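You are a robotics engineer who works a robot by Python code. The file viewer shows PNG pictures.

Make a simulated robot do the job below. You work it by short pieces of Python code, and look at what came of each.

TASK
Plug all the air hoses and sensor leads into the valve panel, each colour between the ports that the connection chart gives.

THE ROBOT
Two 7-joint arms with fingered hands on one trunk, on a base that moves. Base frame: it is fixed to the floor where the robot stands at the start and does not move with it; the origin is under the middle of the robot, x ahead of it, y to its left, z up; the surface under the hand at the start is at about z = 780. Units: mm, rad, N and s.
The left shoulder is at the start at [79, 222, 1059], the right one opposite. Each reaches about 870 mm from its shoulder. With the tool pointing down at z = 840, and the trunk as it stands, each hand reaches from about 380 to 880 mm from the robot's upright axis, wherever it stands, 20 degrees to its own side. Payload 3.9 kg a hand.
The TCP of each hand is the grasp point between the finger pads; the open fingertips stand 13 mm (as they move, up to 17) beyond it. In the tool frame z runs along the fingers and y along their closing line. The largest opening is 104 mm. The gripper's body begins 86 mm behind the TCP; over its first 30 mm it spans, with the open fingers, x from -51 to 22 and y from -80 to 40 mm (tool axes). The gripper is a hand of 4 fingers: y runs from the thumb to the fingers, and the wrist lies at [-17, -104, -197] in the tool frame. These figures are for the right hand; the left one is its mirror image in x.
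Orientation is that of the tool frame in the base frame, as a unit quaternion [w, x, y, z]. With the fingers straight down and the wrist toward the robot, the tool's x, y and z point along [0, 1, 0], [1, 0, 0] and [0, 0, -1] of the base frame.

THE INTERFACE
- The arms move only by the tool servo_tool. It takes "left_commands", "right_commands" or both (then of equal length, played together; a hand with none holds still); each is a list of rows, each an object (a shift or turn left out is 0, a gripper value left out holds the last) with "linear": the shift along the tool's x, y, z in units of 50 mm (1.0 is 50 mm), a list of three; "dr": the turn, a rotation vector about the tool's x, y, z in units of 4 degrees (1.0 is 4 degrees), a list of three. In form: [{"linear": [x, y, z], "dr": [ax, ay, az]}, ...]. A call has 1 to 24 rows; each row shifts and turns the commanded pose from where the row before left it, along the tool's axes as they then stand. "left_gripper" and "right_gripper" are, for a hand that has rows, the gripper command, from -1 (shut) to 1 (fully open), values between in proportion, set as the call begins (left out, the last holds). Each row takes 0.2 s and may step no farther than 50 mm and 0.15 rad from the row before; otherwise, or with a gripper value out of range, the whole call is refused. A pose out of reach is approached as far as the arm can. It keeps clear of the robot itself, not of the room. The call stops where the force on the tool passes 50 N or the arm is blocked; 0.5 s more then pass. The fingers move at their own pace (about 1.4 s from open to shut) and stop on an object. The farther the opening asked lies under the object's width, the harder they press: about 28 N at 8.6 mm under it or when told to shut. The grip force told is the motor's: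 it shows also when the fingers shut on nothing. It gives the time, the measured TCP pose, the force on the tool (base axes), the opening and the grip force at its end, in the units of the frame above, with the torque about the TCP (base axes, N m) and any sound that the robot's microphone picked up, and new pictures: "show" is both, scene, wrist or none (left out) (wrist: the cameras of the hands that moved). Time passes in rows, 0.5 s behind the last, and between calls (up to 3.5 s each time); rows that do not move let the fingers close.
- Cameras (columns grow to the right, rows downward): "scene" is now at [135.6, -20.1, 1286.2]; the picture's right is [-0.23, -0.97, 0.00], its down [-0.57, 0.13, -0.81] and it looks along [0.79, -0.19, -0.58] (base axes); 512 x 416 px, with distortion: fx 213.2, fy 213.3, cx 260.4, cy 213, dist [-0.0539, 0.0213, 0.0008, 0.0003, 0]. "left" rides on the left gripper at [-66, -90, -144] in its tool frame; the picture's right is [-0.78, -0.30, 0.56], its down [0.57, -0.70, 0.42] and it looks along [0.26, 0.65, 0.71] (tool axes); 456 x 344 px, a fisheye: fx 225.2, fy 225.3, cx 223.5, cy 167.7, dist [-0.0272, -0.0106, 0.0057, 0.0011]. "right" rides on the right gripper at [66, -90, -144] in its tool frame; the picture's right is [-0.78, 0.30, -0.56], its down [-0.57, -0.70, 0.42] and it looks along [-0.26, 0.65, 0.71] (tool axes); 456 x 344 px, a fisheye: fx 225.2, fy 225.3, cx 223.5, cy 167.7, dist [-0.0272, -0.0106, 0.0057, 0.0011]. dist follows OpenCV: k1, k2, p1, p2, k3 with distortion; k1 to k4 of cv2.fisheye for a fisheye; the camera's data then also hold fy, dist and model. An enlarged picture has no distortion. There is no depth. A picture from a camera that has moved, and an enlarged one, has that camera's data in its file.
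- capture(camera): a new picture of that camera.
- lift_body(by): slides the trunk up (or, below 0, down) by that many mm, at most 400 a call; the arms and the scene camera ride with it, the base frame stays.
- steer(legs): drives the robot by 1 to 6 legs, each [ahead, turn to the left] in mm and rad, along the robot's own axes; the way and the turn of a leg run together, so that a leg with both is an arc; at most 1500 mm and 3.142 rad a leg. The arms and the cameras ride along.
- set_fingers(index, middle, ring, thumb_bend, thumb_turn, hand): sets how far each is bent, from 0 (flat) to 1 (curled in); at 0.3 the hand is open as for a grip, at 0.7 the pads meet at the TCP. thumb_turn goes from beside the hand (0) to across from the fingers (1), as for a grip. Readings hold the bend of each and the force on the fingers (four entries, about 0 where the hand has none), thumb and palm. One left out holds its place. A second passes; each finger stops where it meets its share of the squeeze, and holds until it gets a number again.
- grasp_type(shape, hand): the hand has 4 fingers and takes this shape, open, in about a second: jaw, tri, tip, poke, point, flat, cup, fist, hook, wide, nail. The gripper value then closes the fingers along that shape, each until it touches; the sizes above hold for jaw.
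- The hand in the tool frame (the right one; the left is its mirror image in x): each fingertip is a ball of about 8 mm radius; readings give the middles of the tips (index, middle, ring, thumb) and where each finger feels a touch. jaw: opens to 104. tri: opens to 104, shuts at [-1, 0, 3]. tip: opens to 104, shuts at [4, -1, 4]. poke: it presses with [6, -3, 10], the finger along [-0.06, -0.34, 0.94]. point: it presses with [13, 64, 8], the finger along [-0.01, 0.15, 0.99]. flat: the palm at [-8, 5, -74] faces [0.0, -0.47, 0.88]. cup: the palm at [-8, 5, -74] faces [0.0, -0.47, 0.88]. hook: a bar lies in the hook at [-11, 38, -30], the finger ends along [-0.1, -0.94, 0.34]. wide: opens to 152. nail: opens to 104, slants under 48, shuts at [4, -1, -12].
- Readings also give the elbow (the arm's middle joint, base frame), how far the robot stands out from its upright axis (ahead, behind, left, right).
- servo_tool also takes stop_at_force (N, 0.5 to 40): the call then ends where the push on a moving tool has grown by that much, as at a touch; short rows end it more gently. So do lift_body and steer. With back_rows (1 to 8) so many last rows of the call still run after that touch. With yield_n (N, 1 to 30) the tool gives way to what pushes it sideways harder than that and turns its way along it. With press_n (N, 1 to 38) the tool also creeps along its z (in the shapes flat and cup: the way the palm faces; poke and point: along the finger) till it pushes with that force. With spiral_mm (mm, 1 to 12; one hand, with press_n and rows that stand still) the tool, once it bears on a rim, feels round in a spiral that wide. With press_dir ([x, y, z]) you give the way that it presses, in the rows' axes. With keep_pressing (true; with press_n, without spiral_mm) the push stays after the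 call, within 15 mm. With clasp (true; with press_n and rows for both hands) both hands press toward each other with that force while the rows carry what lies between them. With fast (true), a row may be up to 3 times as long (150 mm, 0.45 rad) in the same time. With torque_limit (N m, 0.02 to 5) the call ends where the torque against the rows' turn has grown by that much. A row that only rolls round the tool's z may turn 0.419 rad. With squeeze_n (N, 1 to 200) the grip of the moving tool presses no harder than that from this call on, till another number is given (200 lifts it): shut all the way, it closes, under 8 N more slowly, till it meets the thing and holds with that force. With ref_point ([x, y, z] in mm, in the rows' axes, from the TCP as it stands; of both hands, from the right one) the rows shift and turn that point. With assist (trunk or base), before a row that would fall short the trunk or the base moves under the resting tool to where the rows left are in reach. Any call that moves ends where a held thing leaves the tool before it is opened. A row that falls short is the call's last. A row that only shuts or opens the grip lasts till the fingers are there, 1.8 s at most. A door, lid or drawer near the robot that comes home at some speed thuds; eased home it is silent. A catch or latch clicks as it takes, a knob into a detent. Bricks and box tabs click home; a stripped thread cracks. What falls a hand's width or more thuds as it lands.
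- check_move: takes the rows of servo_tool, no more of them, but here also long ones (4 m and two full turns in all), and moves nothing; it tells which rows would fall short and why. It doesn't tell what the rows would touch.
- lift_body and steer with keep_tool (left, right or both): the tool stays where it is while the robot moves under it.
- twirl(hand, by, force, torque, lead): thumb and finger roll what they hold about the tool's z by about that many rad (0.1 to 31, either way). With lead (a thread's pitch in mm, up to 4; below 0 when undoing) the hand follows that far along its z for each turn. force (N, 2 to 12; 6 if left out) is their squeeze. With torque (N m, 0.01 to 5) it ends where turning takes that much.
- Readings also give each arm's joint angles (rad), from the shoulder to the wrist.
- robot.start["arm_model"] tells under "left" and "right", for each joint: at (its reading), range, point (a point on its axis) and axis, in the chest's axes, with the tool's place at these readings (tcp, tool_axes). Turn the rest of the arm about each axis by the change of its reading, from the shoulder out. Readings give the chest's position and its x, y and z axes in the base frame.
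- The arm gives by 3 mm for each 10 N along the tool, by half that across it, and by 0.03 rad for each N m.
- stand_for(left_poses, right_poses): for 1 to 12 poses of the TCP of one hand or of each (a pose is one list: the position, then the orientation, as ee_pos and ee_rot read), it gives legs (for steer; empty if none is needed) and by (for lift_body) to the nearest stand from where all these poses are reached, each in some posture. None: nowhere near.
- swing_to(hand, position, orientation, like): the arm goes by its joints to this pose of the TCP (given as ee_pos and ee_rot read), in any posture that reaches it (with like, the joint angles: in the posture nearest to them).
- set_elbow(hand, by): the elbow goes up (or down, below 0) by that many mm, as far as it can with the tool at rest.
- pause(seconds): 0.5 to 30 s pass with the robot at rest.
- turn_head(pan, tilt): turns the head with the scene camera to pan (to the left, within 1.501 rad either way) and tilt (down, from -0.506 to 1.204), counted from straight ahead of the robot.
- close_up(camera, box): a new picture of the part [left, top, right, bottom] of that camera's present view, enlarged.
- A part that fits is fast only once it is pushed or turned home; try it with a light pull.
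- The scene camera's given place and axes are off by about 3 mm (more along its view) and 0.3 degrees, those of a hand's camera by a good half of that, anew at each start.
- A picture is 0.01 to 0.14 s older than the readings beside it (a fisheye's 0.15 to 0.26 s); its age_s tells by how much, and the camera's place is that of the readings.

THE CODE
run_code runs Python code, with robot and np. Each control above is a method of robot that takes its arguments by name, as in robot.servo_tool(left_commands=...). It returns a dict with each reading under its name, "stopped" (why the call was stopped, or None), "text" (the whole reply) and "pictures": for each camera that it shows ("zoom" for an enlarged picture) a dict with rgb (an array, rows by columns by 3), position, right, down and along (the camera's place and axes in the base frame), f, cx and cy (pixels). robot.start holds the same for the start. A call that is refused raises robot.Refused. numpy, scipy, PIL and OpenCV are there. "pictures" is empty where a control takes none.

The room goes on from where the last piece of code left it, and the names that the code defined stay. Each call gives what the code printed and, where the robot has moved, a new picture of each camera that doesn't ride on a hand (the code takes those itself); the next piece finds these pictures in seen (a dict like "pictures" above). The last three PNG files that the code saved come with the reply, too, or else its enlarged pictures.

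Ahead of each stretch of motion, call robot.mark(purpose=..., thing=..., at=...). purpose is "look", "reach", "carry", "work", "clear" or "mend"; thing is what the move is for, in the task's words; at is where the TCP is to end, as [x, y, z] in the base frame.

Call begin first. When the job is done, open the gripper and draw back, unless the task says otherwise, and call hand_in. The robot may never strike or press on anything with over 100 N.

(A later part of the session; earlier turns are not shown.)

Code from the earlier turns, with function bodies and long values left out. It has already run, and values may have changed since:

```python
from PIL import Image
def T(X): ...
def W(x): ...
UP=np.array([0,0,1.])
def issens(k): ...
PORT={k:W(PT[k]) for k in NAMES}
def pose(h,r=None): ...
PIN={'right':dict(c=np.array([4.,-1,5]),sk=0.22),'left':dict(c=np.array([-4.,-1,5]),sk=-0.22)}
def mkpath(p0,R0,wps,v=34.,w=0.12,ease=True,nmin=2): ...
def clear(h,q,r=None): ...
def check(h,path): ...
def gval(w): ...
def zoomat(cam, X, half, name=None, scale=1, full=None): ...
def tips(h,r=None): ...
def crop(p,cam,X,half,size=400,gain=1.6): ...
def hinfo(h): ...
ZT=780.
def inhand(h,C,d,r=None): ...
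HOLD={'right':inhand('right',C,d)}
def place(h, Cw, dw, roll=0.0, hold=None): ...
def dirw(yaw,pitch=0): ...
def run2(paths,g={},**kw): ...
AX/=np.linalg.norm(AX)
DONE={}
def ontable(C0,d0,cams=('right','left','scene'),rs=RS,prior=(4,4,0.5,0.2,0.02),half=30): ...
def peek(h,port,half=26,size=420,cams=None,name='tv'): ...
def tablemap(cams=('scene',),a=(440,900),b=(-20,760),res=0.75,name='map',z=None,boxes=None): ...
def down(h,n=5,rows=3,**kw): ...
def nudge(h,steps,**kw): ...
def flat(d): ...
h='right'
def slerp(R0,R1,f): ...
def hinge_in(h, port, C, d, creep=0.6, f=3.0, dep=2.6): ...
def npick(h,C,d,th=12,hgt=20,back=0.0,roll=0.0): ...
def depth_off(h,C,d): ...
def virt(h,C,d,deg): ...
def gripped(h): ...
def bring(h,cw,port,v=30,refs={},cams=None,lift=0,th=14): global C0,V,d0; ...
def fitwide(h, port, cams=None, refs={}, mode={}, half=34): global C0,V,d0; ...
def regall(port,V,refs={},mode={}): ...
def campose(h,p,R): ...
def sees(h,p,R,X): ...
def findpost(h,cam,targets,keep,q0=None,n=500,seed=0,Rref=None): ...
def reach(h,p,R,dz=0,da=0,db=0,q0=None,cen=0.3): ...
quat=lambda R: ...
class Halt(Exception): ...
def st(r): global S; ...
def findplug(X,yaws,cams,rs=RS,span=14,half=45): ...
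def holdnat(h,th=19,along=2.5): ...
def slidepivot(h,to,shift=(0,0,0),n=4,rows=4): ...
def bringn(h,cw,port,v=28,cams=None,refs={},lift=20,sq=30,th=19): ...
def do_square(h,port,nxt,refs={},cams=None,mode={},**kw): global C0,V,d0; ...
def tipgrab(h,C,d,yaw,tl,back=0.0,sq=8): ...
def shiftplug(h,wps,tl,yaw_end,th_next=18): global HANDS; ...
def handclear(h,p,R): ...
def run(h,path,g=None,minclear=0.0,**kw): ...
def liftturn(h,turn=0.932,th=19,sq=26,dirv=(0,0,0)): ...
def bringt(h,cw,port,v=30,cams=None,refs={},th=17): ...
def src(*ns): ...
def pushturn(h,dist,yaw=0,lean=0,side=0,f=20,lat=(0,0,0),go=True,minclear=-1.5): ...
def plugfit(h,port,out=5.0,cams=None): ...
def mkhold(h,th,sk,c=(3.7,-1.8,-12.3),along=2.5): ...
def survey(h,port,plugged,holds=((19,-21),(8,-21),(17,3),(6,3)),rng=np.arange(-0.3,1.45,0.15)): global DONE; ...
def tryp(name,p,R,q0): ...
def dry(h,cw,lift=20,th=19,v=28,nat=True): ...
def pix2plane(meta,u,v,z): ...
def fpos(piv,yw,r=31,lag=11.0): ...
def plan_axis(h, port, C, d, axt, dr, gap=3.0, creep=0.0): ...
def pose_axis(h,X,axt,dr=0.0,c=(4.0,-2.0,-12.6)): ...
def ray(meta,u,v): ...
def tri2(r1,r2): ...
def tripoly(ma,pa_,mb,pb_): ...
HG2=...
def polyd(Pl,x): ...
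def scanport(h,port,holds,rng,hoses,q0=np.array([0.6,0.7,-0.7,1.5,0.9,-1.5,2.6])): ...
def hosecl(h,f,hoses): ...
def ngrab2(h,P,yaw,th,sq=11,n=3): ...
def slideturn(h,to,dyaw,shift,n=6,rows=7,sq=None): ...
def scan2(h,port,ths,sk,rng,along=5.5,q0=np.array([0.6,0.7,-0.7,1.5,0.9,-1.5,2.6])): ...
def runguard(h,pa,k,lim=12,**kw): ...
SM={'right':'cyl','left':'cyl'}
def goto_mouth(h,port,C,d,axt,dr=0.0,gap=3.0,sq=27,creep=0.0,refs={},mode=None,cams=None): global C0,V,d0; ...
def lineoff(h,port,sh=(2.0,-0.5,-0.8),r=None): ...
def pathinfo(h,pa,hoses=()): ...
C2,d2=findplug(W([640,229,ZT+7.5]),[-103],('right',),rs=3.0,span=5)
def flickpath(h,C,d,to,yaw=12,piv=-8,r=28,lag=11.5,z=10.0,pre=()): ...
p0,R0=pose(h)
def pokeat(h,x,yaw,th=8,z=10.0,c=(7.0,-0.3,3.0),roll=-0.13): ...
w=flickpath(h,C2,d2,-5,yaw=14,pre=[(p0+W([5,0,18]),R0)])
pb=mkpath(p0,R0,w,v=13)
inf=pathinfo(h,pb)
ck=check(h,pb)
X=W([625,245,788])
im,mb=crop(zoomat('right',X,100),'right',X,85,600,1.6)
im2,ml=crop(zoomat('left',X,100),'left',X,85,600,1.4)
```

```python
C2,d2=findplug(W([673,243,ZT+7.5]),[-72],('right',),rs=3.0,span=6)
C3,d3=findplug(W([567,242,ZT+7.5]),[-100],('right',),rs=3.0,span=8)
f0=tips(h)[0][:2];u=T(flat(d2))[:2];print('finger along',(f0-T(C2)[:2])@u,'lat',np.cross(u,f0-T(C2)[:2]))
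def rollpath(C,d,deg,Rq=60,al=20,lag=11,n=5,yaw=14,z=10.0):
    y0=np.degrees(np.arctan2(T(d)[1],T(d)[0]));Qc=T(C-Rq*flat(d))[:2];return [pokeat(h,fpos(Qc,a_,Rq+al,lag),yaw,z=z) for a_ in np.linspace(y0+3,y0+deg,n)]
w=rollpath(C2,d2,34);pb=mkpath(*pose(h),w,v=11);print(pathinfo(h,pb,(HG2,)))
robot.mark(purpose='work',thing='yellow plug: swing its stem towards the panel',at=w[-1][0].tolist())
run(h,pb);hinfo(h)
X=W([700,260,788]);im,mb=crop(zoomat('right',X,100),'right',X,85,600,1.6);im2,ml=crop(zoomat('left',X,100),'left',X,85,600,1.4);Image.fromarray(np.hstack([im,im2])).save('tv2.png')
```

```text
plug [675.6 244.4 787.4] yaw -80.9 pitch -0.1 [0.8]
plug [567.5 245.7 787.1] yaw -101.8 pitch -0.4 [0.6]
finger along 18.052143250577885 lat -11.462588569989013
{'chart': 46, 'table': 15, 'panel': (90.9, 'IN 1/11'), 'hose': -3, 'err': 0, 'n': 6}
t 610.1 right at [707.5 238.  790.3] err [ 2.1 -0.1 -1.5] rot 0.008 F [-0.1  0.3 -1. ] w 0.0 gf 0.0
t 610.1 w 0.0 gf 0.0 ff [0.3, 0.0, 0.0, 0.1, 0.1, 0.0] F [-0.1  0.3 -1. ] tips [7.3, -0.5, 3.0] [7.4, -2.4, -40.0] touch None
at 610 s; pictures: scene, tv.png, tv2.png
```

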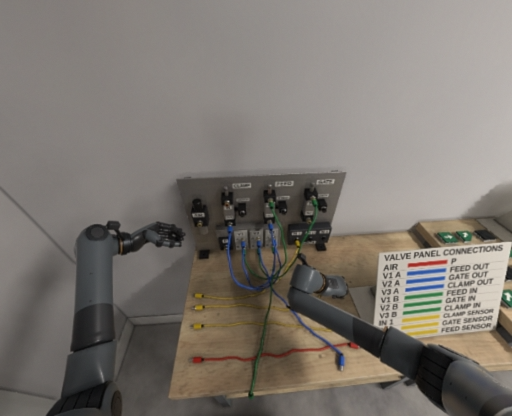

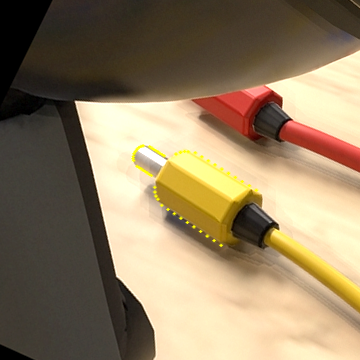

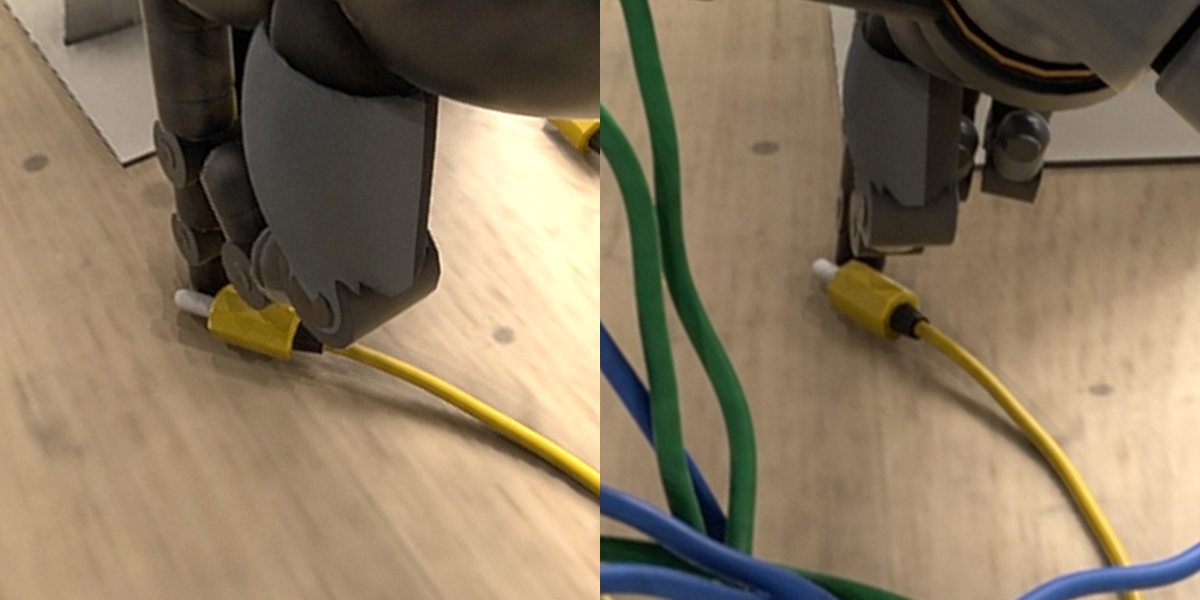

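```python
C2,d2=findplug(W([714,256,ZT+7.5]),[-55],('right',),rs=3.0,span=6)
f0=tips(h)[0][:2];u=T(flat(d2))[:2];print('finger along',(f0-T(C2)[:2])@u,'lat',u[0]*(f0-T(C2)[:2])[1]-u[1]*(f0-T(C2)[:2])[0])
w=rollpath(C2,d2,24,Rq=45,al=19.5,n=4,yaw=8)
y0=np.degrees(np.arctan2(T(d2)[1],T(d2)[0]));Cn=C2-45*flat(d2)+45*dirw(y0+20);print(T(Cn))
pg,Rg=npick(h,Cn,dirw(-18),th=15,hgt=46,back=4)
pb=mkpath(*pose(h),w,v=10)+mkpath(*w[-1],[(w[-1][0]+UP*16,w[-1][1]),(pg,Rg)],v=13);print(pathinfo(h,pb,(HG2,)),check(h,pb)[:100])
robot.mark(purpose='work',thing='yellow plug: swing its stem towards the panel',at=w[-1][0].tolist())
run(h,pb)
robot.mark(purpose='reach',thing='second yellow lead, right plug',at=Cn.tolist())
st(robot.grasp_type(shape='nail',hand=h))
C,d=findplug(Cn,[-35,-55,-70],('right',),rs=3.0,span=25,half=60)
```

```text
plug [713.2 259.6 787.2] yaw -53.4 pitch -0.6 [0.7]
finger along 18.712436878121853 lat -11.491585817810078
[724.  270.9 787.2]
{'chart': 87, 'table': 15, 'panel': (64.0, 'IN 1/11'), 'hose': 0, 'err': 0, 'n': 12} every row is in reach
t 613.4 right at [718.7 271.2 821.9] err [-0.5 -1.6  1.4] rot 0.007 F [-0.3  0.3  0.2] w 0.0 gf 0.0
plug [729.3 264.1 787.1] yaw -52.7 pitch -0.1 [0.7]
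at 614 s; pictures: scene, tv.png
```

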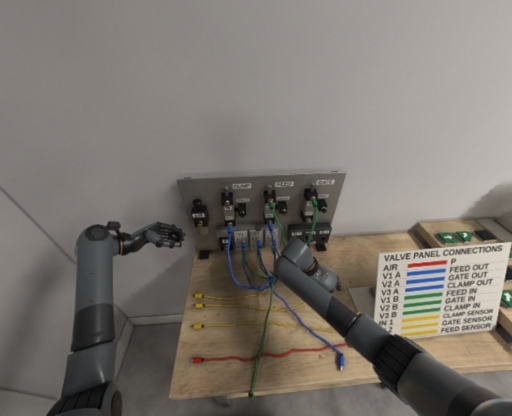

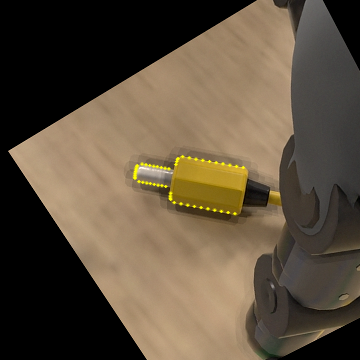

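```python
for th in (17,13,9):
  for yw in (-22,-26,-30,-34):
    p,R=npick(h,C-4*flat(d),dirw(yw),th=th,hgt=0);print(th,yw,check(h,mkpath(*pose(h),[(p+UP*20,R),(p,R)],v=10,w=0.06))[:110])
print(S[h+'_joint angles'])
```

```text
17 -22 every row is in reach
17 -26 every row is in reach
17 -30 every row is in reach
17 -34 every row is in reach
13 -22 every row is in reach
13 -26 every row is in reach
13 -30 every row is in reach
13 -34 every row is in reach
9 -22 every row is in reach
9 -26 every row is in reach
9 -30 every row is in reach
9 -34 every row is in reach
[0.433, 0.286, -0.67, 1.293, 0.079, -1.988, 2.831]
at 617 s; pictures: scene
```

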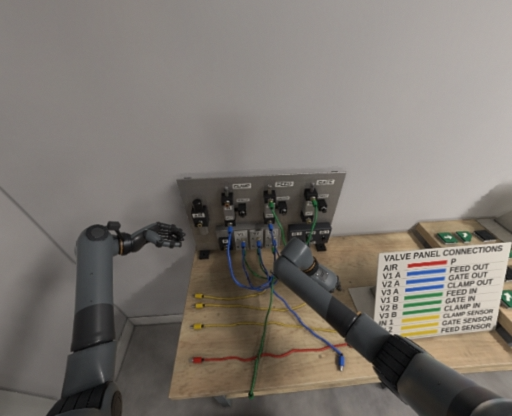

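```python
def ngrab2(h,P,yaw,th,sq=11,n=3,roll=0.04,w=None):
    p1,R1=npick(h,P,dirw(yaw),th=th,hgt=1.0,roll=roll)
    if w is None: run(h,mkpath(*pose(h),[(p1,R1)],v=10,w=0.06))
    else: run(h,mkpath(*pose(h),[(p1+UP*24,R1)],v=8,w=0.08,nmin=5)[:-1]+mkpath(p1+UP*24,R1,[(p1,R1)],v=10,nmin=3),g=gval(w),squeeze_n=8)
    down(h,n=n,rows=2)
    if S[h+'_force'][2]<1.5: down(h,n=n,rows=3)
    down(h,n=n,rows=3,**{h+'_gripper':-1},squeeze_n=sq)
def holdfit(h,th,yaw,rs,along=4):
    holdnat(h,th,along=along);p,R=pose(h);C,d=ontable(p+R@HOLD[h][0],dirw(yaw),cams=(h,),rs=rs);HOLD[h]=inhand(h,C,d);dl=HOLD[h][1]
    PIN[h]['sk']=np.radians(21)*(1 if h=='right' else -1);print(HOLD[h][0],dl.round(2).tolist());depth_off(h,C,d);return C,d
robot.mark(purpose='reach',thing='second yellow lead, right plug',at=C.tolist())
ngrab2(h,C-4*flat(d),-35,17,w=30);print(gripped(h))
C,d=holdfit(h,17,-42,3.0)
```

```text
t 619.4 right at [726.2 269.1 775.5] err [-0.6  0.7 -0. ] rot 0.006 F [0.8 0.4 1.2] w 30.7 gf 0.1
t 620.0 w 30.7 gf 0.1 ff [2.9, 0.0, 0.0, 0.0, 0.1, 0.1] F [-0.7  0.2  3.6] tips [8.8, 21.2, -12.5] [1.8, -24.5, -14.3] touch [[4.9, 17.3, -5.1], None, None, None]
 [711.7 251.8 788.3] [744.  284.7 791.5] [array([714.2, 255.9, 780.5]), None, None, None] [715.  269.3 773.3]
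t 622.1 w 10.8 gf 8.4 ff [7.8, 0.0, 0.0, 0.1, 6.9, 0.0] F [-0.3 -0.4  4.3] tips [8.1, 9.9, -12.0] [0.0, -15.2, -13.4] touch [[6.4, 7.8, -10.8], None, None, [0.4, -8.9, -12.2]]
 [721.7 259.3 788.3] [737.  280.8 789.3] [array([722.6, 261.6, 786.8]), None, None, array([732.4, 276.5, 787.8])] [725.6 258.  774.1]
tips apart 26.4 z [788.3 789.3]
True
plug [731.6 265.5 788.1] yaw -43.3 pitch 0.0 [0.7] ['right']
[  8.7  -1.7 -10.8] [0.94, -0.18, 0.28]
plug centre from the pinch: along 4.8, outward 0.6
at 622 s; pictures: scene, tv.png
```

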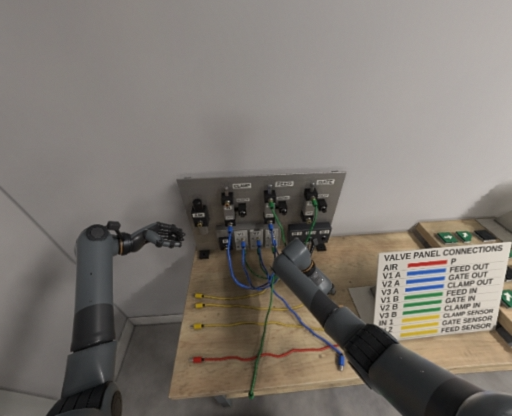

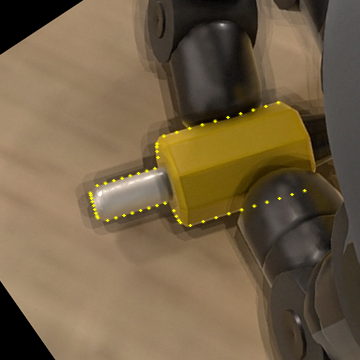

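```python
def carry(h,cw,port,lift=18,v=24,hoses=(),sq=27,minchart=20,k=None,cams=None,pL=None):
    p,R=pose(h);pa=mkpath(p,R,([(p+UP*lift,R)] if lift else [])+[place(h,W(x),dirw(y),r_) for x,y,r_ in cw],v=v)
    inf=pathinfo(h,pa,hoses);ck=check(h,pa);print(inf,ck[:120])
    if inf['chart']<minchart or inf['panel'][0]<8 or 'every' not in ck: raise Halt('path')
    robot.mark(purpose='carry',thing='plug to '+port,at=pa[-1][0].tolist())
    if pL is None: run(h,pa,squeeze_n=sq)
    else: run2({h:pa,'left':pL},squeeze_n=sq)
    hinfo(h);print(clear(h,np.array(S[h+'_joint angles'])))
    return fitwide(h,port,cams,mode=SM if issens(port) else {})
mkhold(h,16,-16,along=4.5,c=(4,-2,-12.2))
C,d=carry(h,[((765,275,840),-15,0.4),((812,283,872),0,0.83),((838,285,874),0,0.87)],'IN 2',hoses=(HG2,))
```

```text
{'chart': 45, 'table': 13, 'panel': (19.4, 'box258/11'), 'hose': -23, 'err': 0, 'n': 14} every row is in reach
t 625.3 right at [832.9 293.8 863.6] err [ 0.3 -0.6 -1.4] rot 0.005 F [0.7 0.4 0.2] w 9.3 gf 12.7
t 625.3 w 9.3 gf 12.7 ff [9.9, 0.0, 0.0, 0.0, 9.8, 0.0] F [0.7 0.4 0.2] tips [8.1, 9.9, -12.0] [-0.3, -15.3, -13.9] touch [[7.0, 4.5, -12.9], None, None, [1.7, -8.8, -14.0]]
{'chart': (45, 'fore'), 'table': 63, 'panel': -17, 'elb': array([ 443.,  242., 1072.])}
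right cyl [3.9 0.5 0.3] 0.86 ring [ 4.4 -3.7 -1.7] 0.41 cyl
left cyl [-3.1 -0.8 -0. ] 0.83 ring [-1.   1.6 -3.8] 0.13 cyl
axis [ 0.999 -0.039 -0.022] hold [  2.7  -1.  -11.4] [ 0.94  -0.223  0.257] [0.6 0.5] tip-port [-23.3  -1.2  -3.1]
plug centre from the pinch: along -1.1, outward 1.8
at 625 s; pictures: scene, tv.png
```

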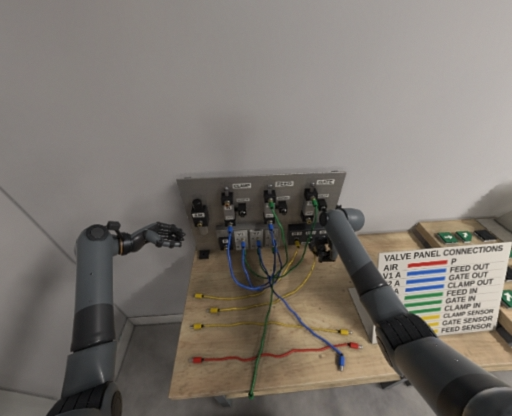

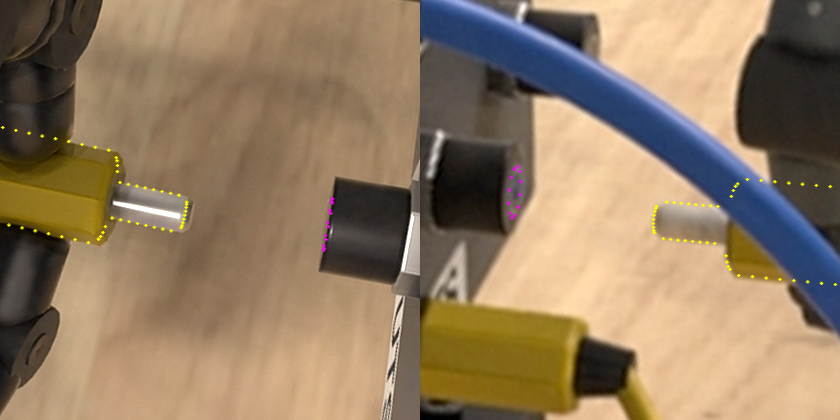

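```python
C,d=goto_mouth(h,'IN 2',C,d,(0.928,-0.26,0.27),dr=0.03)
```

```text
at home (5.8, 'plate/11') cam [ 915.2  208.1 1029.4] chart (52, 'fore')
t 626.8 right at [851.8 295.2 867. ] err [-1.4 -0.  -0. ] rot 0.007 F [ 0.6 -0.  -0.2] w 9.3 gf 12.6
t 626.8 w 9.3 gf 12.6 ff [9.9, 0.0, 0.0, 0.0, 9.6, 0.0] F [ 0.6 -0.  -0.2] tips [9.0, 10.0, -11.6] [-0.3, -15.3, -13.9] touch [[6.9, 5.2, -12.6], None, None, [2.4, -9.5, -14.1]]
right cyl [ 1.7 -1.4 -0.9] 0.81 ring [ 0.9 -0.3 -0.3] 0.25 cyl
left cyl [-3.1 -0.8  0.1] 0.86 ring [-1.1  1.6 -3.8] 0.15 cyl
axis [ 0.998 -0.053  0.018] hold [ 5.2 -1.9 -9.4] [ 0.941 -0.25   0.226] [0.6 0.6] tip-port [-1.4  0.8  0.4]
plug centre from the pinch: along 1.4, outward 3.1
at 627 s; pictures: scene, tv.png
```

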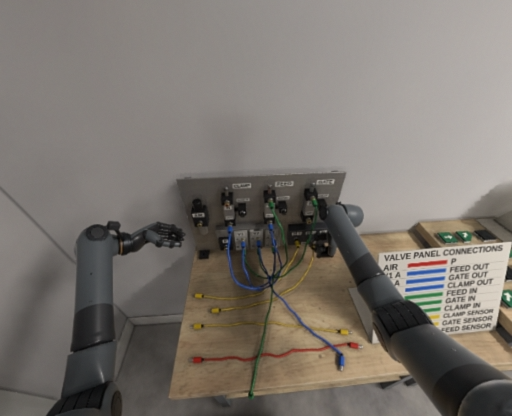

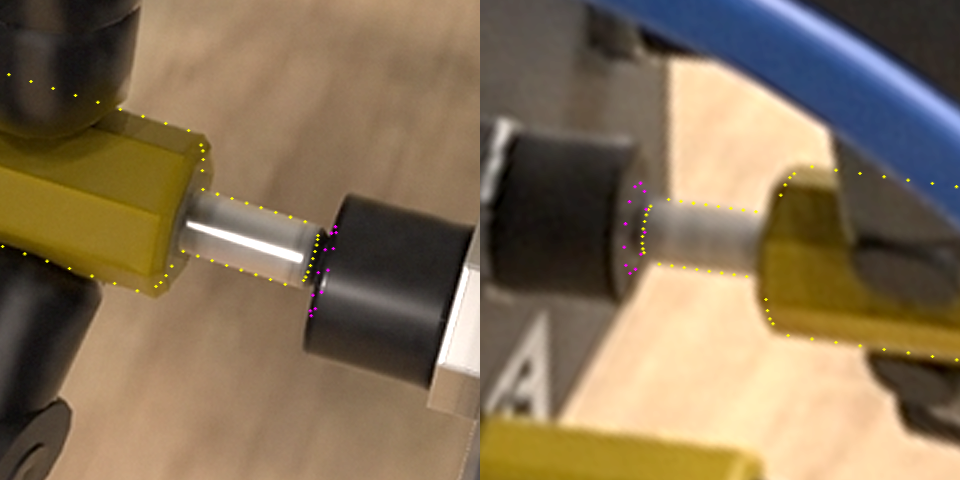

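```python
def seat(h,port,C,d,creep=0.0,side=4.0,out=1.5,dist=14,f=21,lean=0):
    robot.mark(purpose='work',thing='plug into '+port,at=(pose(h)[0]+AX*14).tolist())
    g=-T(C+25*d-PORT[port])[0];p0=pose(h)[0]
    r,lat=hinge_in(h,port,C,d,creep=creep,dep=6.0,f=4.0);went=T(pose(h)[0]-p0)[0]-g
    if went<2.3 and S[h+'_grip_force']<14: print('entry unsure');peek(h,port);return None
    zt=T(pose(h)[1][:,2]);zt[0]=0;zt/=np.linalg.norm(zt)
    ok=pushturn(h,dist,0,lean,side,f=f,lat=zt*out+lat*0.7,minclear=-3);print(ok,lineoff(h,port));peek(h,port);return ok
robot.mark(purpose='work',thing='yellow lead plug into IN 2',at=(pose(h)[0]+AX*14).tolist())
r,lat=hinge_in(h,'IN 2',C,d,creep=0.1,dep=6.0,f=4.0);print(lat);peek(h,'IN 2')
```

```text
STOPPED: stopped in row 3 (right hand): the force on the tool changed by as much as was asked; the commanded pose now lies on the row's line, as far along as the tool got
moved [ 6.2 -1.4 -0.9] cpt [870.2 272.9 861.3] ['stopped in row 3 (right hand): the force on the tool changed']
t 628.3 w 8.7 gf 22.0 ff [19.7, 0.0, 0.0, 0.0, 19.4, 0.0] F [-0.6 -0.2 -0.9] tips [8.2, 9.3, -13.1] [0.0, -14.2, -14.9] touch [[7.3, 5.1, -13.3], None, None, [1.7, -9.0, -14.3]]
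depth 4.703117417296376
[ 0.  -1.3  0.5]
at 628 s; pictures: scene, tv.png
```

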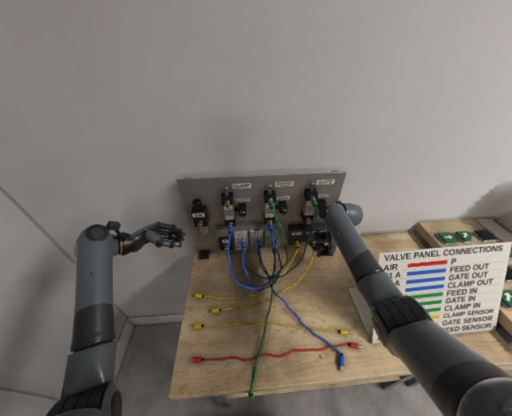

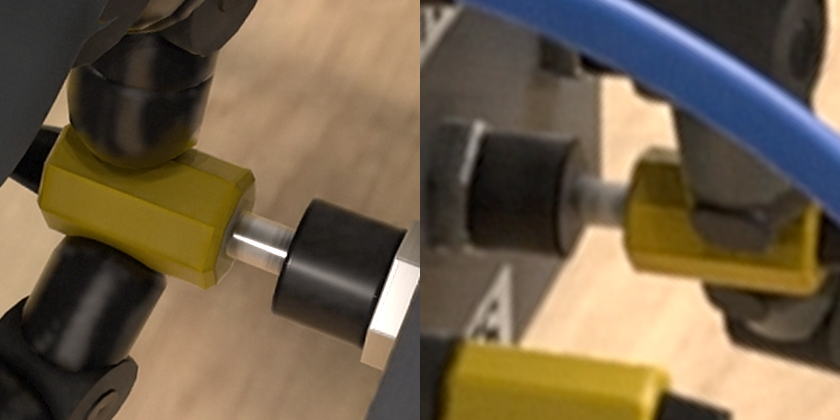

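```python
zt=T(pose(h)[1][:,2]);zt[0]=0;zt/=np.linalg.norm(zt)
ok=pushturn(h,15,0,0,4.5,f=21,lat=zt*0.6,minclear=-4);print(ok,lineoff(h,'IN 2'),handclear(h,*pose(h)));peek(h,'IN 2')
```

```text
[(13.5, 'plate/11'), (10.5, 'plate/11'), (7.5, 'plate/11'), (4.5, 'plate/11'), (1.5, 'plate/11')] ax in tool [ 0.9 -0.3  0.3]
t 629.7 right at [866.9 294.6 866.4] err [-6.  -2.2 -3.1] rot 0.010 F [-9.3 -3.2 -4.3] w 8.5 gf 27.2
['heard: snap'] moved [9.  0.7 0.3]
t 629.7 w 8.5 gf 27.2 ff [28.0, 0.0, 0.1, 0.1, 22.6, 0.0] F [-9.3 -3.2 -4.3] tips [8.0, 9.5, -13.3] [-1.0, -13.2, -13.5] touch [[7.6, 5.0, -12.9], None, None, [0.7, -7.7, -14.1]]
True [0.5 2.6] (7.0, 'plate/11')
at 630 s; pictures: scene, tv.png
```

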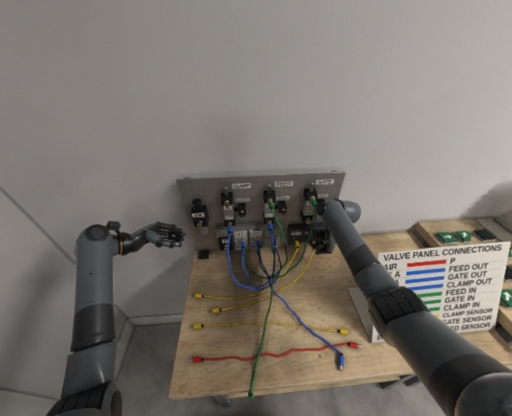

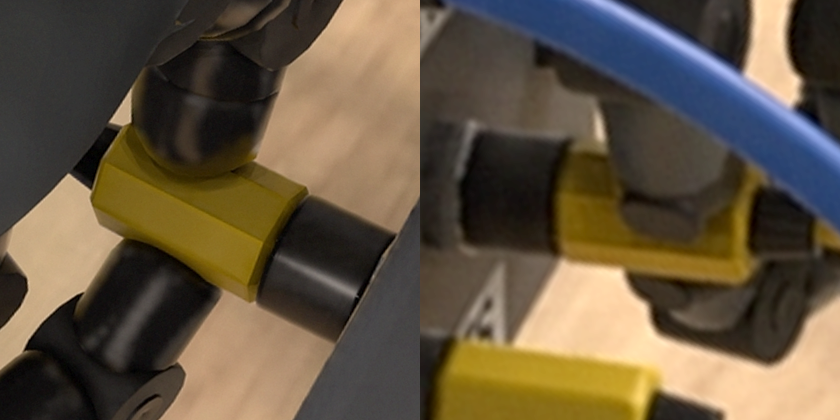

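```python
DONE['IN 2']='y2'
tablemap(cams=('scene',),a=(440,790),b=(140,760),res=0.6)
C3,d3=findplug(W([567,244,ZT+7.5]),[-102],('scene',),rs=3.0,span=6)
y0=np.degrees(np.arctan2(T(d3)[1],T(d3)[0]));x0=fpos(T(C3)[:2],y0,18,16);print(x0)
p0,R0=pose(h)
for yw in (14,25):
    pk=pokeat(h,x0,yw,z=40)
    via=[(p0+W([-24,-9,6]),R0),(W((785,270,890)),slerp(R0,pk[1],0.35)),(W((670,262,865)),slerp(R0,pk[1],0.9))]
    pa=mkpath(p0,R0,via+[pk,pokeat(h,x0,yw,z=10)]+rollpath(C3,d3,30,Rq=120,al=19,yaw=yw));print(pathinfo(h,pa,(HG2,)),check(h,pa)[:120])
```

```text
plug [565.1 244.9 787.4] yaw -97.8 pitch 0.4 [0.6]
[546.8 229.3]
{'chart': 15, 'table': 15, 'panel': (19.4, 'GATE IN/11'), 'hose': 5, 'err': 0, 'n': 20} every row is in reach
{'chart': 12, 'table': 15, 'panel': (20.4, 'GATE IN/11'), 'hose': 8, 'err': 0, 'n': 20} every row is in reach
at 630 s; pictures: scene, map.png, tv.png
```

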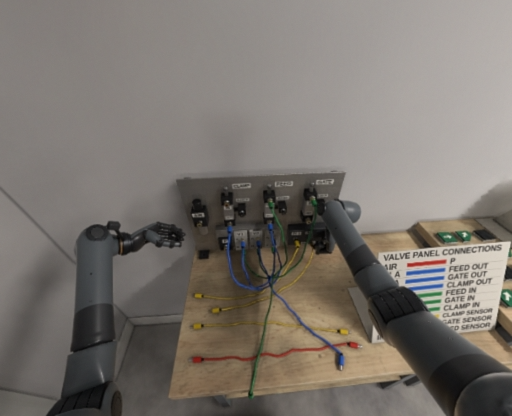

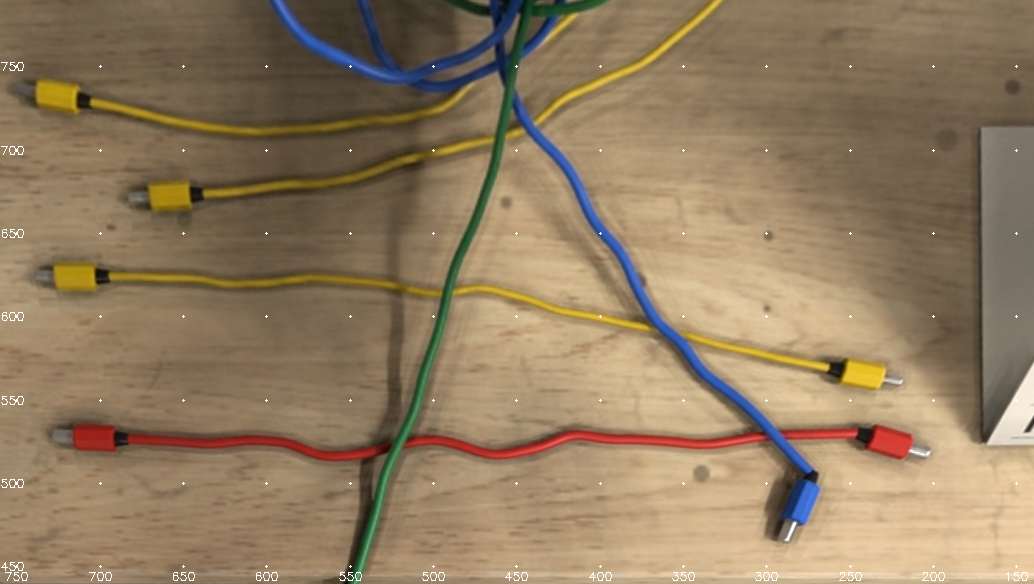

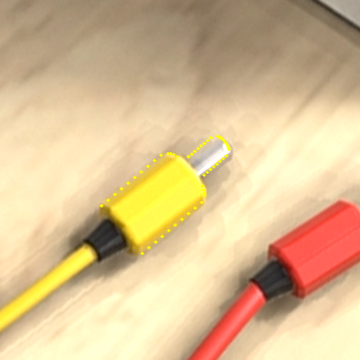

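```python
def unload(h,thing):
    F=T(S[h+'_force']);robot.mark(purpose='clear',thing=thing,at=(pose(h)[0]-AX*45).tolist());nudge(h,[F*[0.5,0.6,0.7]])
unload(h,'yellow lead seated in IN 2')
p0,R0=pose(h);pk=pokeat(h,x0,12,z=40)
robot.mark(purpose='reach',thing='third yellow plug: roll it round towards the panel',at=pk[0].tolist())
via=[(p0+W([-24,-9,6]),R0),(W((785,274,890)),slerp(R0,pk[1],0.35)),(W((670,270,865)),slerp(R0,pk[1],0.9))]
pa=[(p0,R0)]+mkpath(p0,R0,via+[pk]);print(pathinfo(h,pa,(HG2,)))
run(h,pa,g=gval(26),squeeze_n=11)
C3,d3=findplug(C3,[-98],('right','left'),rs=3.0,span=6)
st(robot.grasp_type(shape='poke',hand=h));print(S[h+'_fingertips'][0],tips(h)[0],S[h+'_joint angles'])
peek(h,'IN 2',cams=('left',),name='tv2')
```

```text
moved [-0.5  0.1 -0.5] cpt [873.9 281.8 876.9] []
t 630.4 w 8.5 gf 27.1 ff [26.8, 0.0, 0.0, 0.1, 25.4, 0.0] F [-5.3 -3.2 -0.2] tips [8.0, 8.5, -12.6] [0.3, -12.8, -14.1] touch [[7.1, 5.4, -12.2], None, None, [1.1, -7.9, -13.8]]
{'chart': 26, 'table': 45, 'panel': (16.3, 'GATE IN/11'), 'hose': 0, 'err': 3, 'n': 17}
t 636.0 right at [541.6 230.6 821.9] err [2.2 0.5 0.1] rot 0.012 F [-0.  -0.3  0.4] w 26.3 gf 0.1
plug [564.2 248.  787. ] yaw -93.2 pitch -3.2 [0.3 0.7]
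[6.0, -6.3, 0.9] [548.  235.9 821.6] [-0.166, 0.609, -0.787, 1.965, -0.323, -1.918, 2.464]
at 638 s; pictures: scene, tv.png, tv2.png
```

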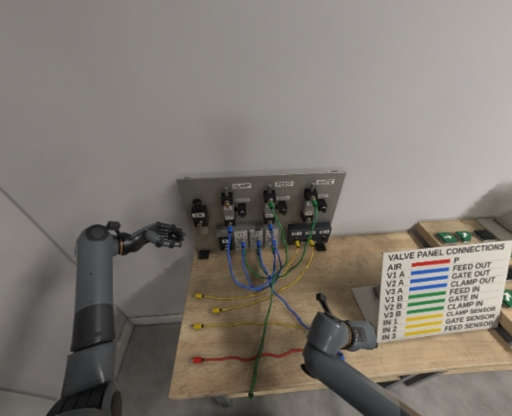

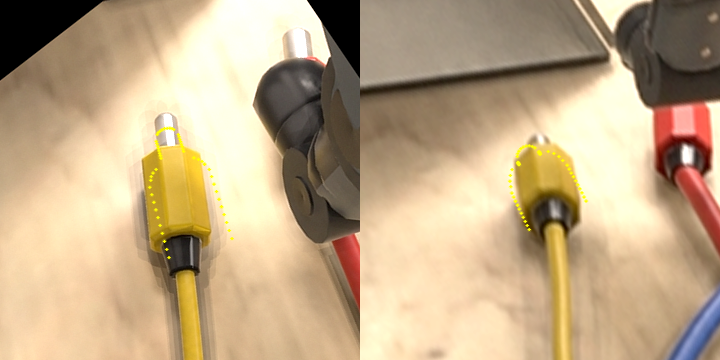

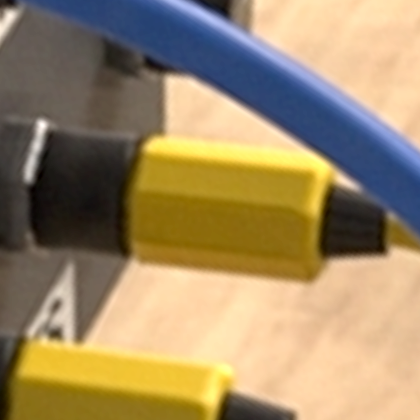

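```python
C3,d3=findplug(W([566,243,ZT+7.5]),[-101],('right',),rs=3.0,span=4)
y0=np.degrees(np.arctan2(T(d3)[1],T(d3)[0]));x0=fpos(T(C3)[:2],y0,20,16);print(x0,S[h+'_fingertips'][0])
w=[pokeat(h,x0,12,z=24),pokeat(h,x0,12,z=11)]+rollpath(C3,d3,30,Rq=120,al=21,yaw=12,n=6)
pb=mkpath(*pose(h),w,v=13);inf=pathinfo(h,pb);print(inf);assert inf['chart']>10
robot.mark(purpose='work',thing='third yellow plug: roll it round towards the panel',at=w[-1][0].tolist())
run(h,pb);hinfo(h)
Qc=C3-120*flat(d3);Cn=Qc+120*dirw(y0+30)
C3,d3=findplug(Cn,[y0+30,y0+15],('right',),rs=3.0,span=12,half=55)
f0=tips(h)[0][:2];u=T(flat(d3))[:2];print('finger along',(f0-T(C3)[:2])@u,'lat',u[0]*(f0-T(C3)[:2])[1]-u[1]*(f0-T(C3)[:2])[0])
```

```text
plug [566.4 244.2 787. ] yaw -100.7 pitch -0.8 [0.6]
[546.9 227.5] [6.0, -6.3, 0.9]
{'chart': 12, 'table': 15, 'panel': (167.9, 'IN 1/11'), 'hose': None, 'err': 0, 'n': 10}
t 640.1 right at [618.2 224.4 790.1] err [ 0.7 -1.7 -1.7] rot 0.006 F [-1.1  0.9 -0.1] w 0.0 gf 0.1
t 640.1 w 0.0 gf 0.1 ff [0.1, 0.0, 0.0, 0.0, 0.0, 0.0] F [-1.1  0.9 -0.1] tips [5.8, -10.5, -0.7] [17.9, -1.7, -34.7] touch None
plug [634.5 257.3 786.8] yaw -64.6 pitch -0.9 [0.5]
finger along 16.692652450457086 lat -18.442195763710068
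at 640 s; pictures: scene, tv.png
```

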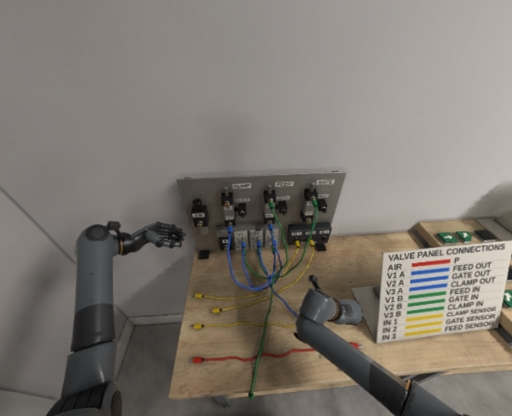

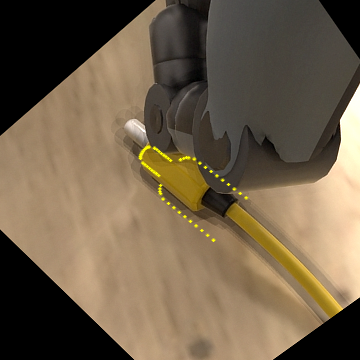

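```python
C3,d3=findplug(W([634,243,ZT+7.5]),[-80],('right','left'),rs=3.0,span=5,half=55)
f0=tips(h)[0][:2];u=T(flat(d3))[:2];print(tips(h)[0],'finger along',(f0-T(C3)[:2])@u,'lat',u[0]*(f0-T(C3)[:2])[1]-u[1]*(f0-T(C3)[:2])[0])
```

```text
plug [635.5 244.  786.9] yaw -68.0 pitch -1.8 [0.3 0.7]
[625.  234.3 790.3] finger along 5.048228877548893 lat -13.356097086635287
at 640 s; pictures: tv.png
```

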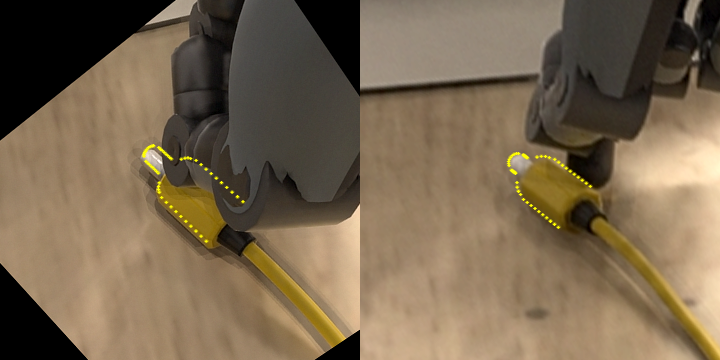

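```python
cc=tuple(S[h+'_fingertips'][0]);print(cc)
y0=np.degrees(np.arctan2(T(d3)[1],T(d3)[0]));Qc=T(C3-135*flat(d3))[:2]
w=[pokeat(h,fpos(Qc,y0,135+19,14.5),10,z=10,c=cc)]+[pokeat(h,fpos(Qc,a_,135+19,11),8,z=10,c=cc) for a_ in np.linspace(y0+3,y0+29,5)]
Cn=W([*(Qc+135*T(dirw(y0+29))[:2]),ZT+7.5]);print(T(Cn))
pg,Rg=npick(h,Cn,dirw(-18),th=15,hgt=46,back=4)
pb=mkpath(*pose(h),w,v=13)+mkpath(*w[-1],[(w[-1][0]+UP*16,w[-1][1]),(pg,Rg)],v=13);print(pathinfo(h,pb,(HG2,)),check(h,pb)[:100])
robot.mark(purpose='work',thing='third yellow plug: roll it round towards the panel',at=w[-1][0].tolist())
run(h,pb)
robot.mark(purpose='reach',thing='third yellow lead, right plug',at=Cn.tolist())
st(robot.grasp_type(shape='nail',hand=h))
C,d=findplug(Cn,[-35,-55,-70],('right',),rs=3.0,span=25,half=60)
for yw in (-22,-26,-30,-34):
    p,R=npick(h,C-4*flat(d),dirw(yw),th=17,hgt=0,roll=0.04);print(yw,check(h,mkpath(*pose(h),[(p+UP*20,R),(p,R)],v=10,w=0.06))[:110])
```

```text
(5.8, -10.5, -0.7)
[689.8 284.2 787.5]
{'chart': 22, 'table': 13, 'panel': (94.2, 'IN 1/11'), 'hose': -16, 'err': 4, 'n': 16} every row is in reach
t 643.8 right at [683.5 287.3 819.5] err [-1.6  1.2 -1. ] rot 0.005 F [0.  0.  0.2] w 0.0 gf 0.1
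plug [684.5 272.4 787.3] yaw -42.5 pitch 0.2 [0.7]
-22 every row is in reach
-26 every row is in reach
-30 every row is in reach
-34 every row is in reach
at 647 s; pictures: scene, tv.png
```

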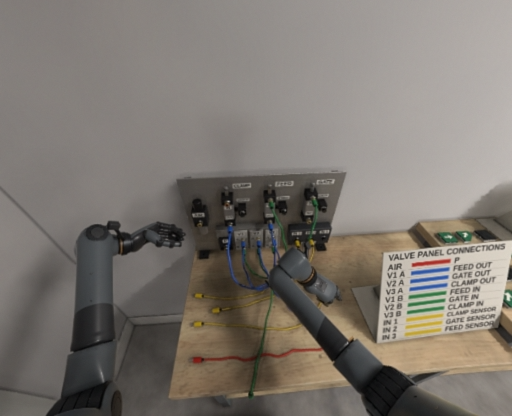

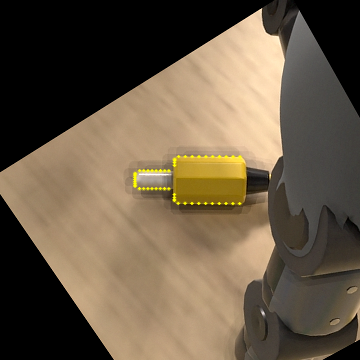

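```python
robot.mark(purpose='reach',thing='third yellow lead, right plug',at=C.tolist())
ngrab2(h,C-4*flat(d),-32,17,w=28);print(gripped(h))
C,d=holdfit(h,17,-36,3.0)
```

```text
t 649.2 right at [681.4 275.5 777.8] err [-0.1 -0.7  2.3] rot 0.009 F [0.2 0.3 0.5] w 27.7 gf 0.0
t 649.9 w 28.3 gf 0.1 ff [1.6, 0.0, 0.1, 0.1, 0.0, 0.1] F [-1.  -0.8  2.2] tips [9.3, 21.2, -11.7] [1.2, -23.2, -13.8] touch [[3.8, 15.7, -4.4], None, None, None]
 [669.  257.  788.4] [697.5 291.9 791.5] [array([671.5, 263.4, 780.3]), None, None, None] [663.1 271.4 765.6]
t 652.3 w 9.8 gf 11.7 ff [11.0, 0.0, 0.0, 0.0, 10.6, 0.0] F [-0.3  0.2  2.1] tips [8.1, 8.7, -12.6] [0.4, -15.1, -13.8] touch [[5.8, 6.1, -11.6], None, None, [0.6, -8.9, -12.8]]
 [678.1 266.  789.7] [691.4 287.3 790.5] [array([679. , 269.2, 788.3]), None, None, array([687. , 283. , 789.1])] [668.  299.3 771. ]
tips apart 25.0 z [789.7 790.5]
True
plug [687.1 273.9 788.7] yaw -35.6 pitch 0.1 [0.6] ['right']
[  7.4  -3.1 -10.9] [0.93, -0.25, 0.28]
plug centre from the pinch: along 3.5, outward 1.3
at 652 s; pictures: scene, tv.png
```

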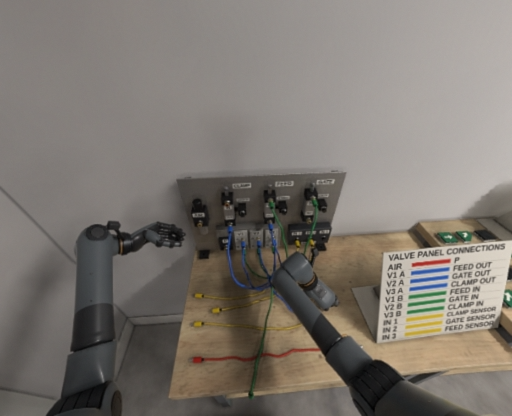

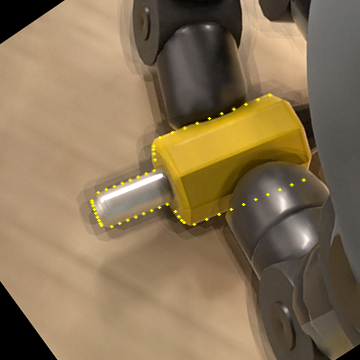

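```python
pl,Rl=pose('left');pL=mkpath(pl,Rl,[(pl+UP*24,Rl)],v=3)
mkhold(h,16,-17,along=3.5,c=(4,-2,-12.0))
C,d=carry(h,[((745,258,835),-12,0.3),((808,232,870),0,0.58),((838,229,874),0,0.62)],'IN 3',hoses=(HG2,),pL=pL)
```

```text
{'chart': 42, 'table': 14, 'panel': (25.8, 'IN 2/8'), 'hose': 10, 'err': 0, 'n': 12} every row is in reach
t 655.4 right at [833.2 233.9 860. ] err [-0.4 -1.9 -3.2] rot 0.010 F [ 0.1 -0.  -0.4] w 7.5 gf 12.7
t 655.4 left at [ 804.8  750.9 1039.5] err [0.7 0.6 2.1] rot 0.003 F [-0.8  0.2 -1. ] w 25.2 gf 0.1
t 655.4 w 7.5 gf 12.7 ff [12.3, 0.1, 0.1, 0.1, 12.2, 0.0] F [ 0.1 -0.  -0.4] tips [8.1, 8.7, -12.6] [-0.1, -15.6, -13.1] touch [[7.3, 4.0, -12.2], None, None, [1.8, -9.8, -13.3]]
{'chart': (42, 'fore'), 'table': 68, 'panel': -17, 'elb': array([ 446.,  242., 1077.])}
right cyl [ 1.4 -0.9 -0.2] 0.96 ring [ 2.2 -3.8 -0.9] 0.34 cyl
left cyl [-1.4 -0.1 -0.5] 0.97 ring [ 0.5  2.1 -4.1] 0.18 cyl
axis [ 0.998 -0.036  0.047] hold [ 4.3 -3.3 -9.5] [ 0.932 -0.291  0.217] [0.6 0.5] tip-port [-20.3  -0.8  -3.1]
plug centre from the pinch: along 1.0, outward 3.2
at 656 s; pictures: scene, tv.png
```

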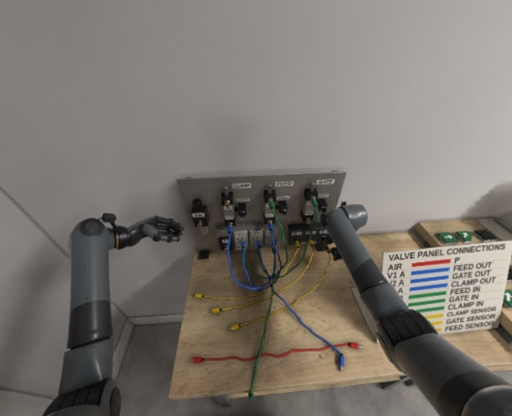

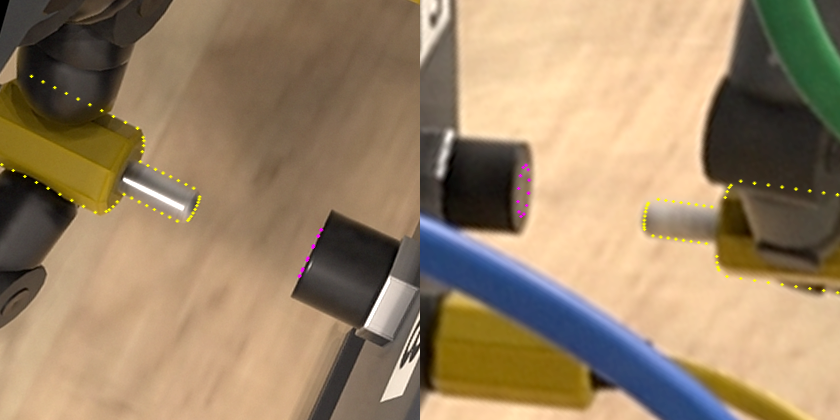

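```python
C,d=goto_mouth(h,'IN 3',C,d,(0.92,-0.295,0.265),dr=0.03,creep=0.3)
```

```text
at home (5.0, 'plate/11') cam [ 916.   187.7 1040.2] chart (50, 'fore')
t 657.5 right at [850.2 236.9 865. ] err [-0.3  1.5  1.7] rot 0.006 F [-0.7 -0.5  0.2] w 7.5 gf 12.0
t 657.5 w 7.5 gf 12.0 ff [12.3, 0.2, 0.1, 0.1, 12.3, 0.1] F [-0.7 -0.5  0.2] tips [8.1, 8.7, -12.6] [-0.1, -15.6, -13.1] touch [[7.0, 3.8, -11.4], None, None, [1.7, -9.6, -12.3]]
right cyl [ 2.3 -1.8 -0.7] 0.94 ring [-0.4 -0.3 -0. ] 0.29 cyl
left cyl [-1.5 -0.  -0.6] 0.94 ring [-3.6 -0.2 -1.4] 0.21 cyl
axis [ 0.999 -0.036 -0.014] hold [ 4.4 -2.7 -9.8] [ 0.931 -0.259  0.259] [0.5 0.5] tip-port [-3.3  1.3  0.1]
plug centre from the pinch: along 1.0, outward 2.9
at 658 s; pictures: scene, tv.png
```

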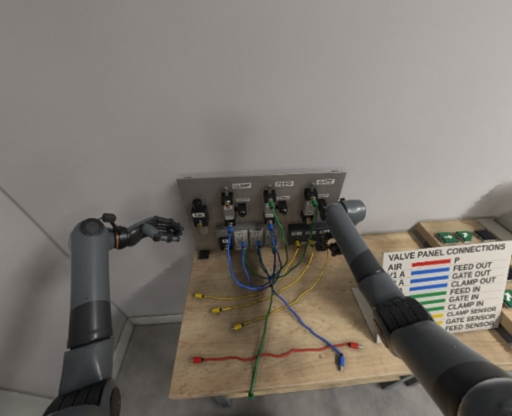

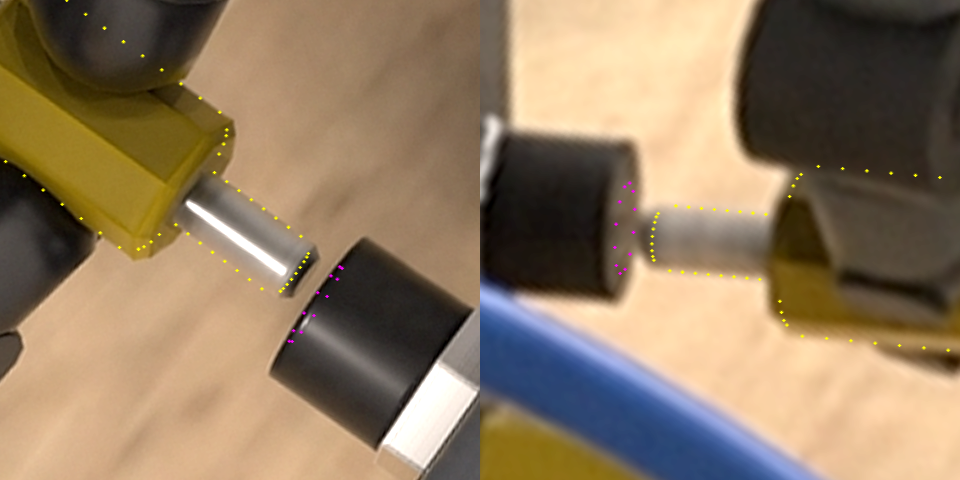

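```python
ok=seat(h,'IN 3',C,d,creep=0.1,side=4.2,out=1.0,dist=15)
```

```text
STOPPED: stopped in row 3 (right hand): the force on the tool changed by as much as was asked; the commanded pose now lies on the row's line, as far along as the tool got
moved [ 8.9 -1.7 -2.6] cpt [801.1 178.8 885.5] ['stopped in row 3 (right hand): the force on the tool changed']
t 659.4 w 7.8 gf 24.0 ff [21.8, 0.0, 0.1, 0.0, 21.4, 0.0] F [ 0.1 -0.3 -0.4] tips [8.1, 8.7, -12.6] [0.6, -14.6, -13.9] touch [[7.1, 4.2, -11.9], None, None, [1.3, -9.6, -14.3]]
depth 5.567814789176216
[(9.1, 'plate/11'), (6.1, 'plate/11'), (3.1, 'plate/11'), (0.1, 'plate/11'), (-2.9, 'plate/11')] ax in tool [ 0.9 -0.3  0.3]
t 661.0 right at [869.  235.8 864.3] err [-5.1 -2.3  0.1] rot 0.009 F [-14.6  -3.1  -0.9] w 8.2 gf 26.9
['heard: snap'] moved [10.   0.7  1.9]
t 661.0 w 8.2 gf 26.9 ff [27.7, 0.0, 0.0, 0.0, 24.9, 0.1] F [-14.6  -3.1  -0.9] tips [8.1, 8.7, -12.6] [-0.5, -14.0, -14.1] touch [[7.0, 5.6, -13.3], None, None, [1.6, -8.2, -14.4]]
True [0.5 0.4]
at 661 s; pictures: scene, tv.png
```

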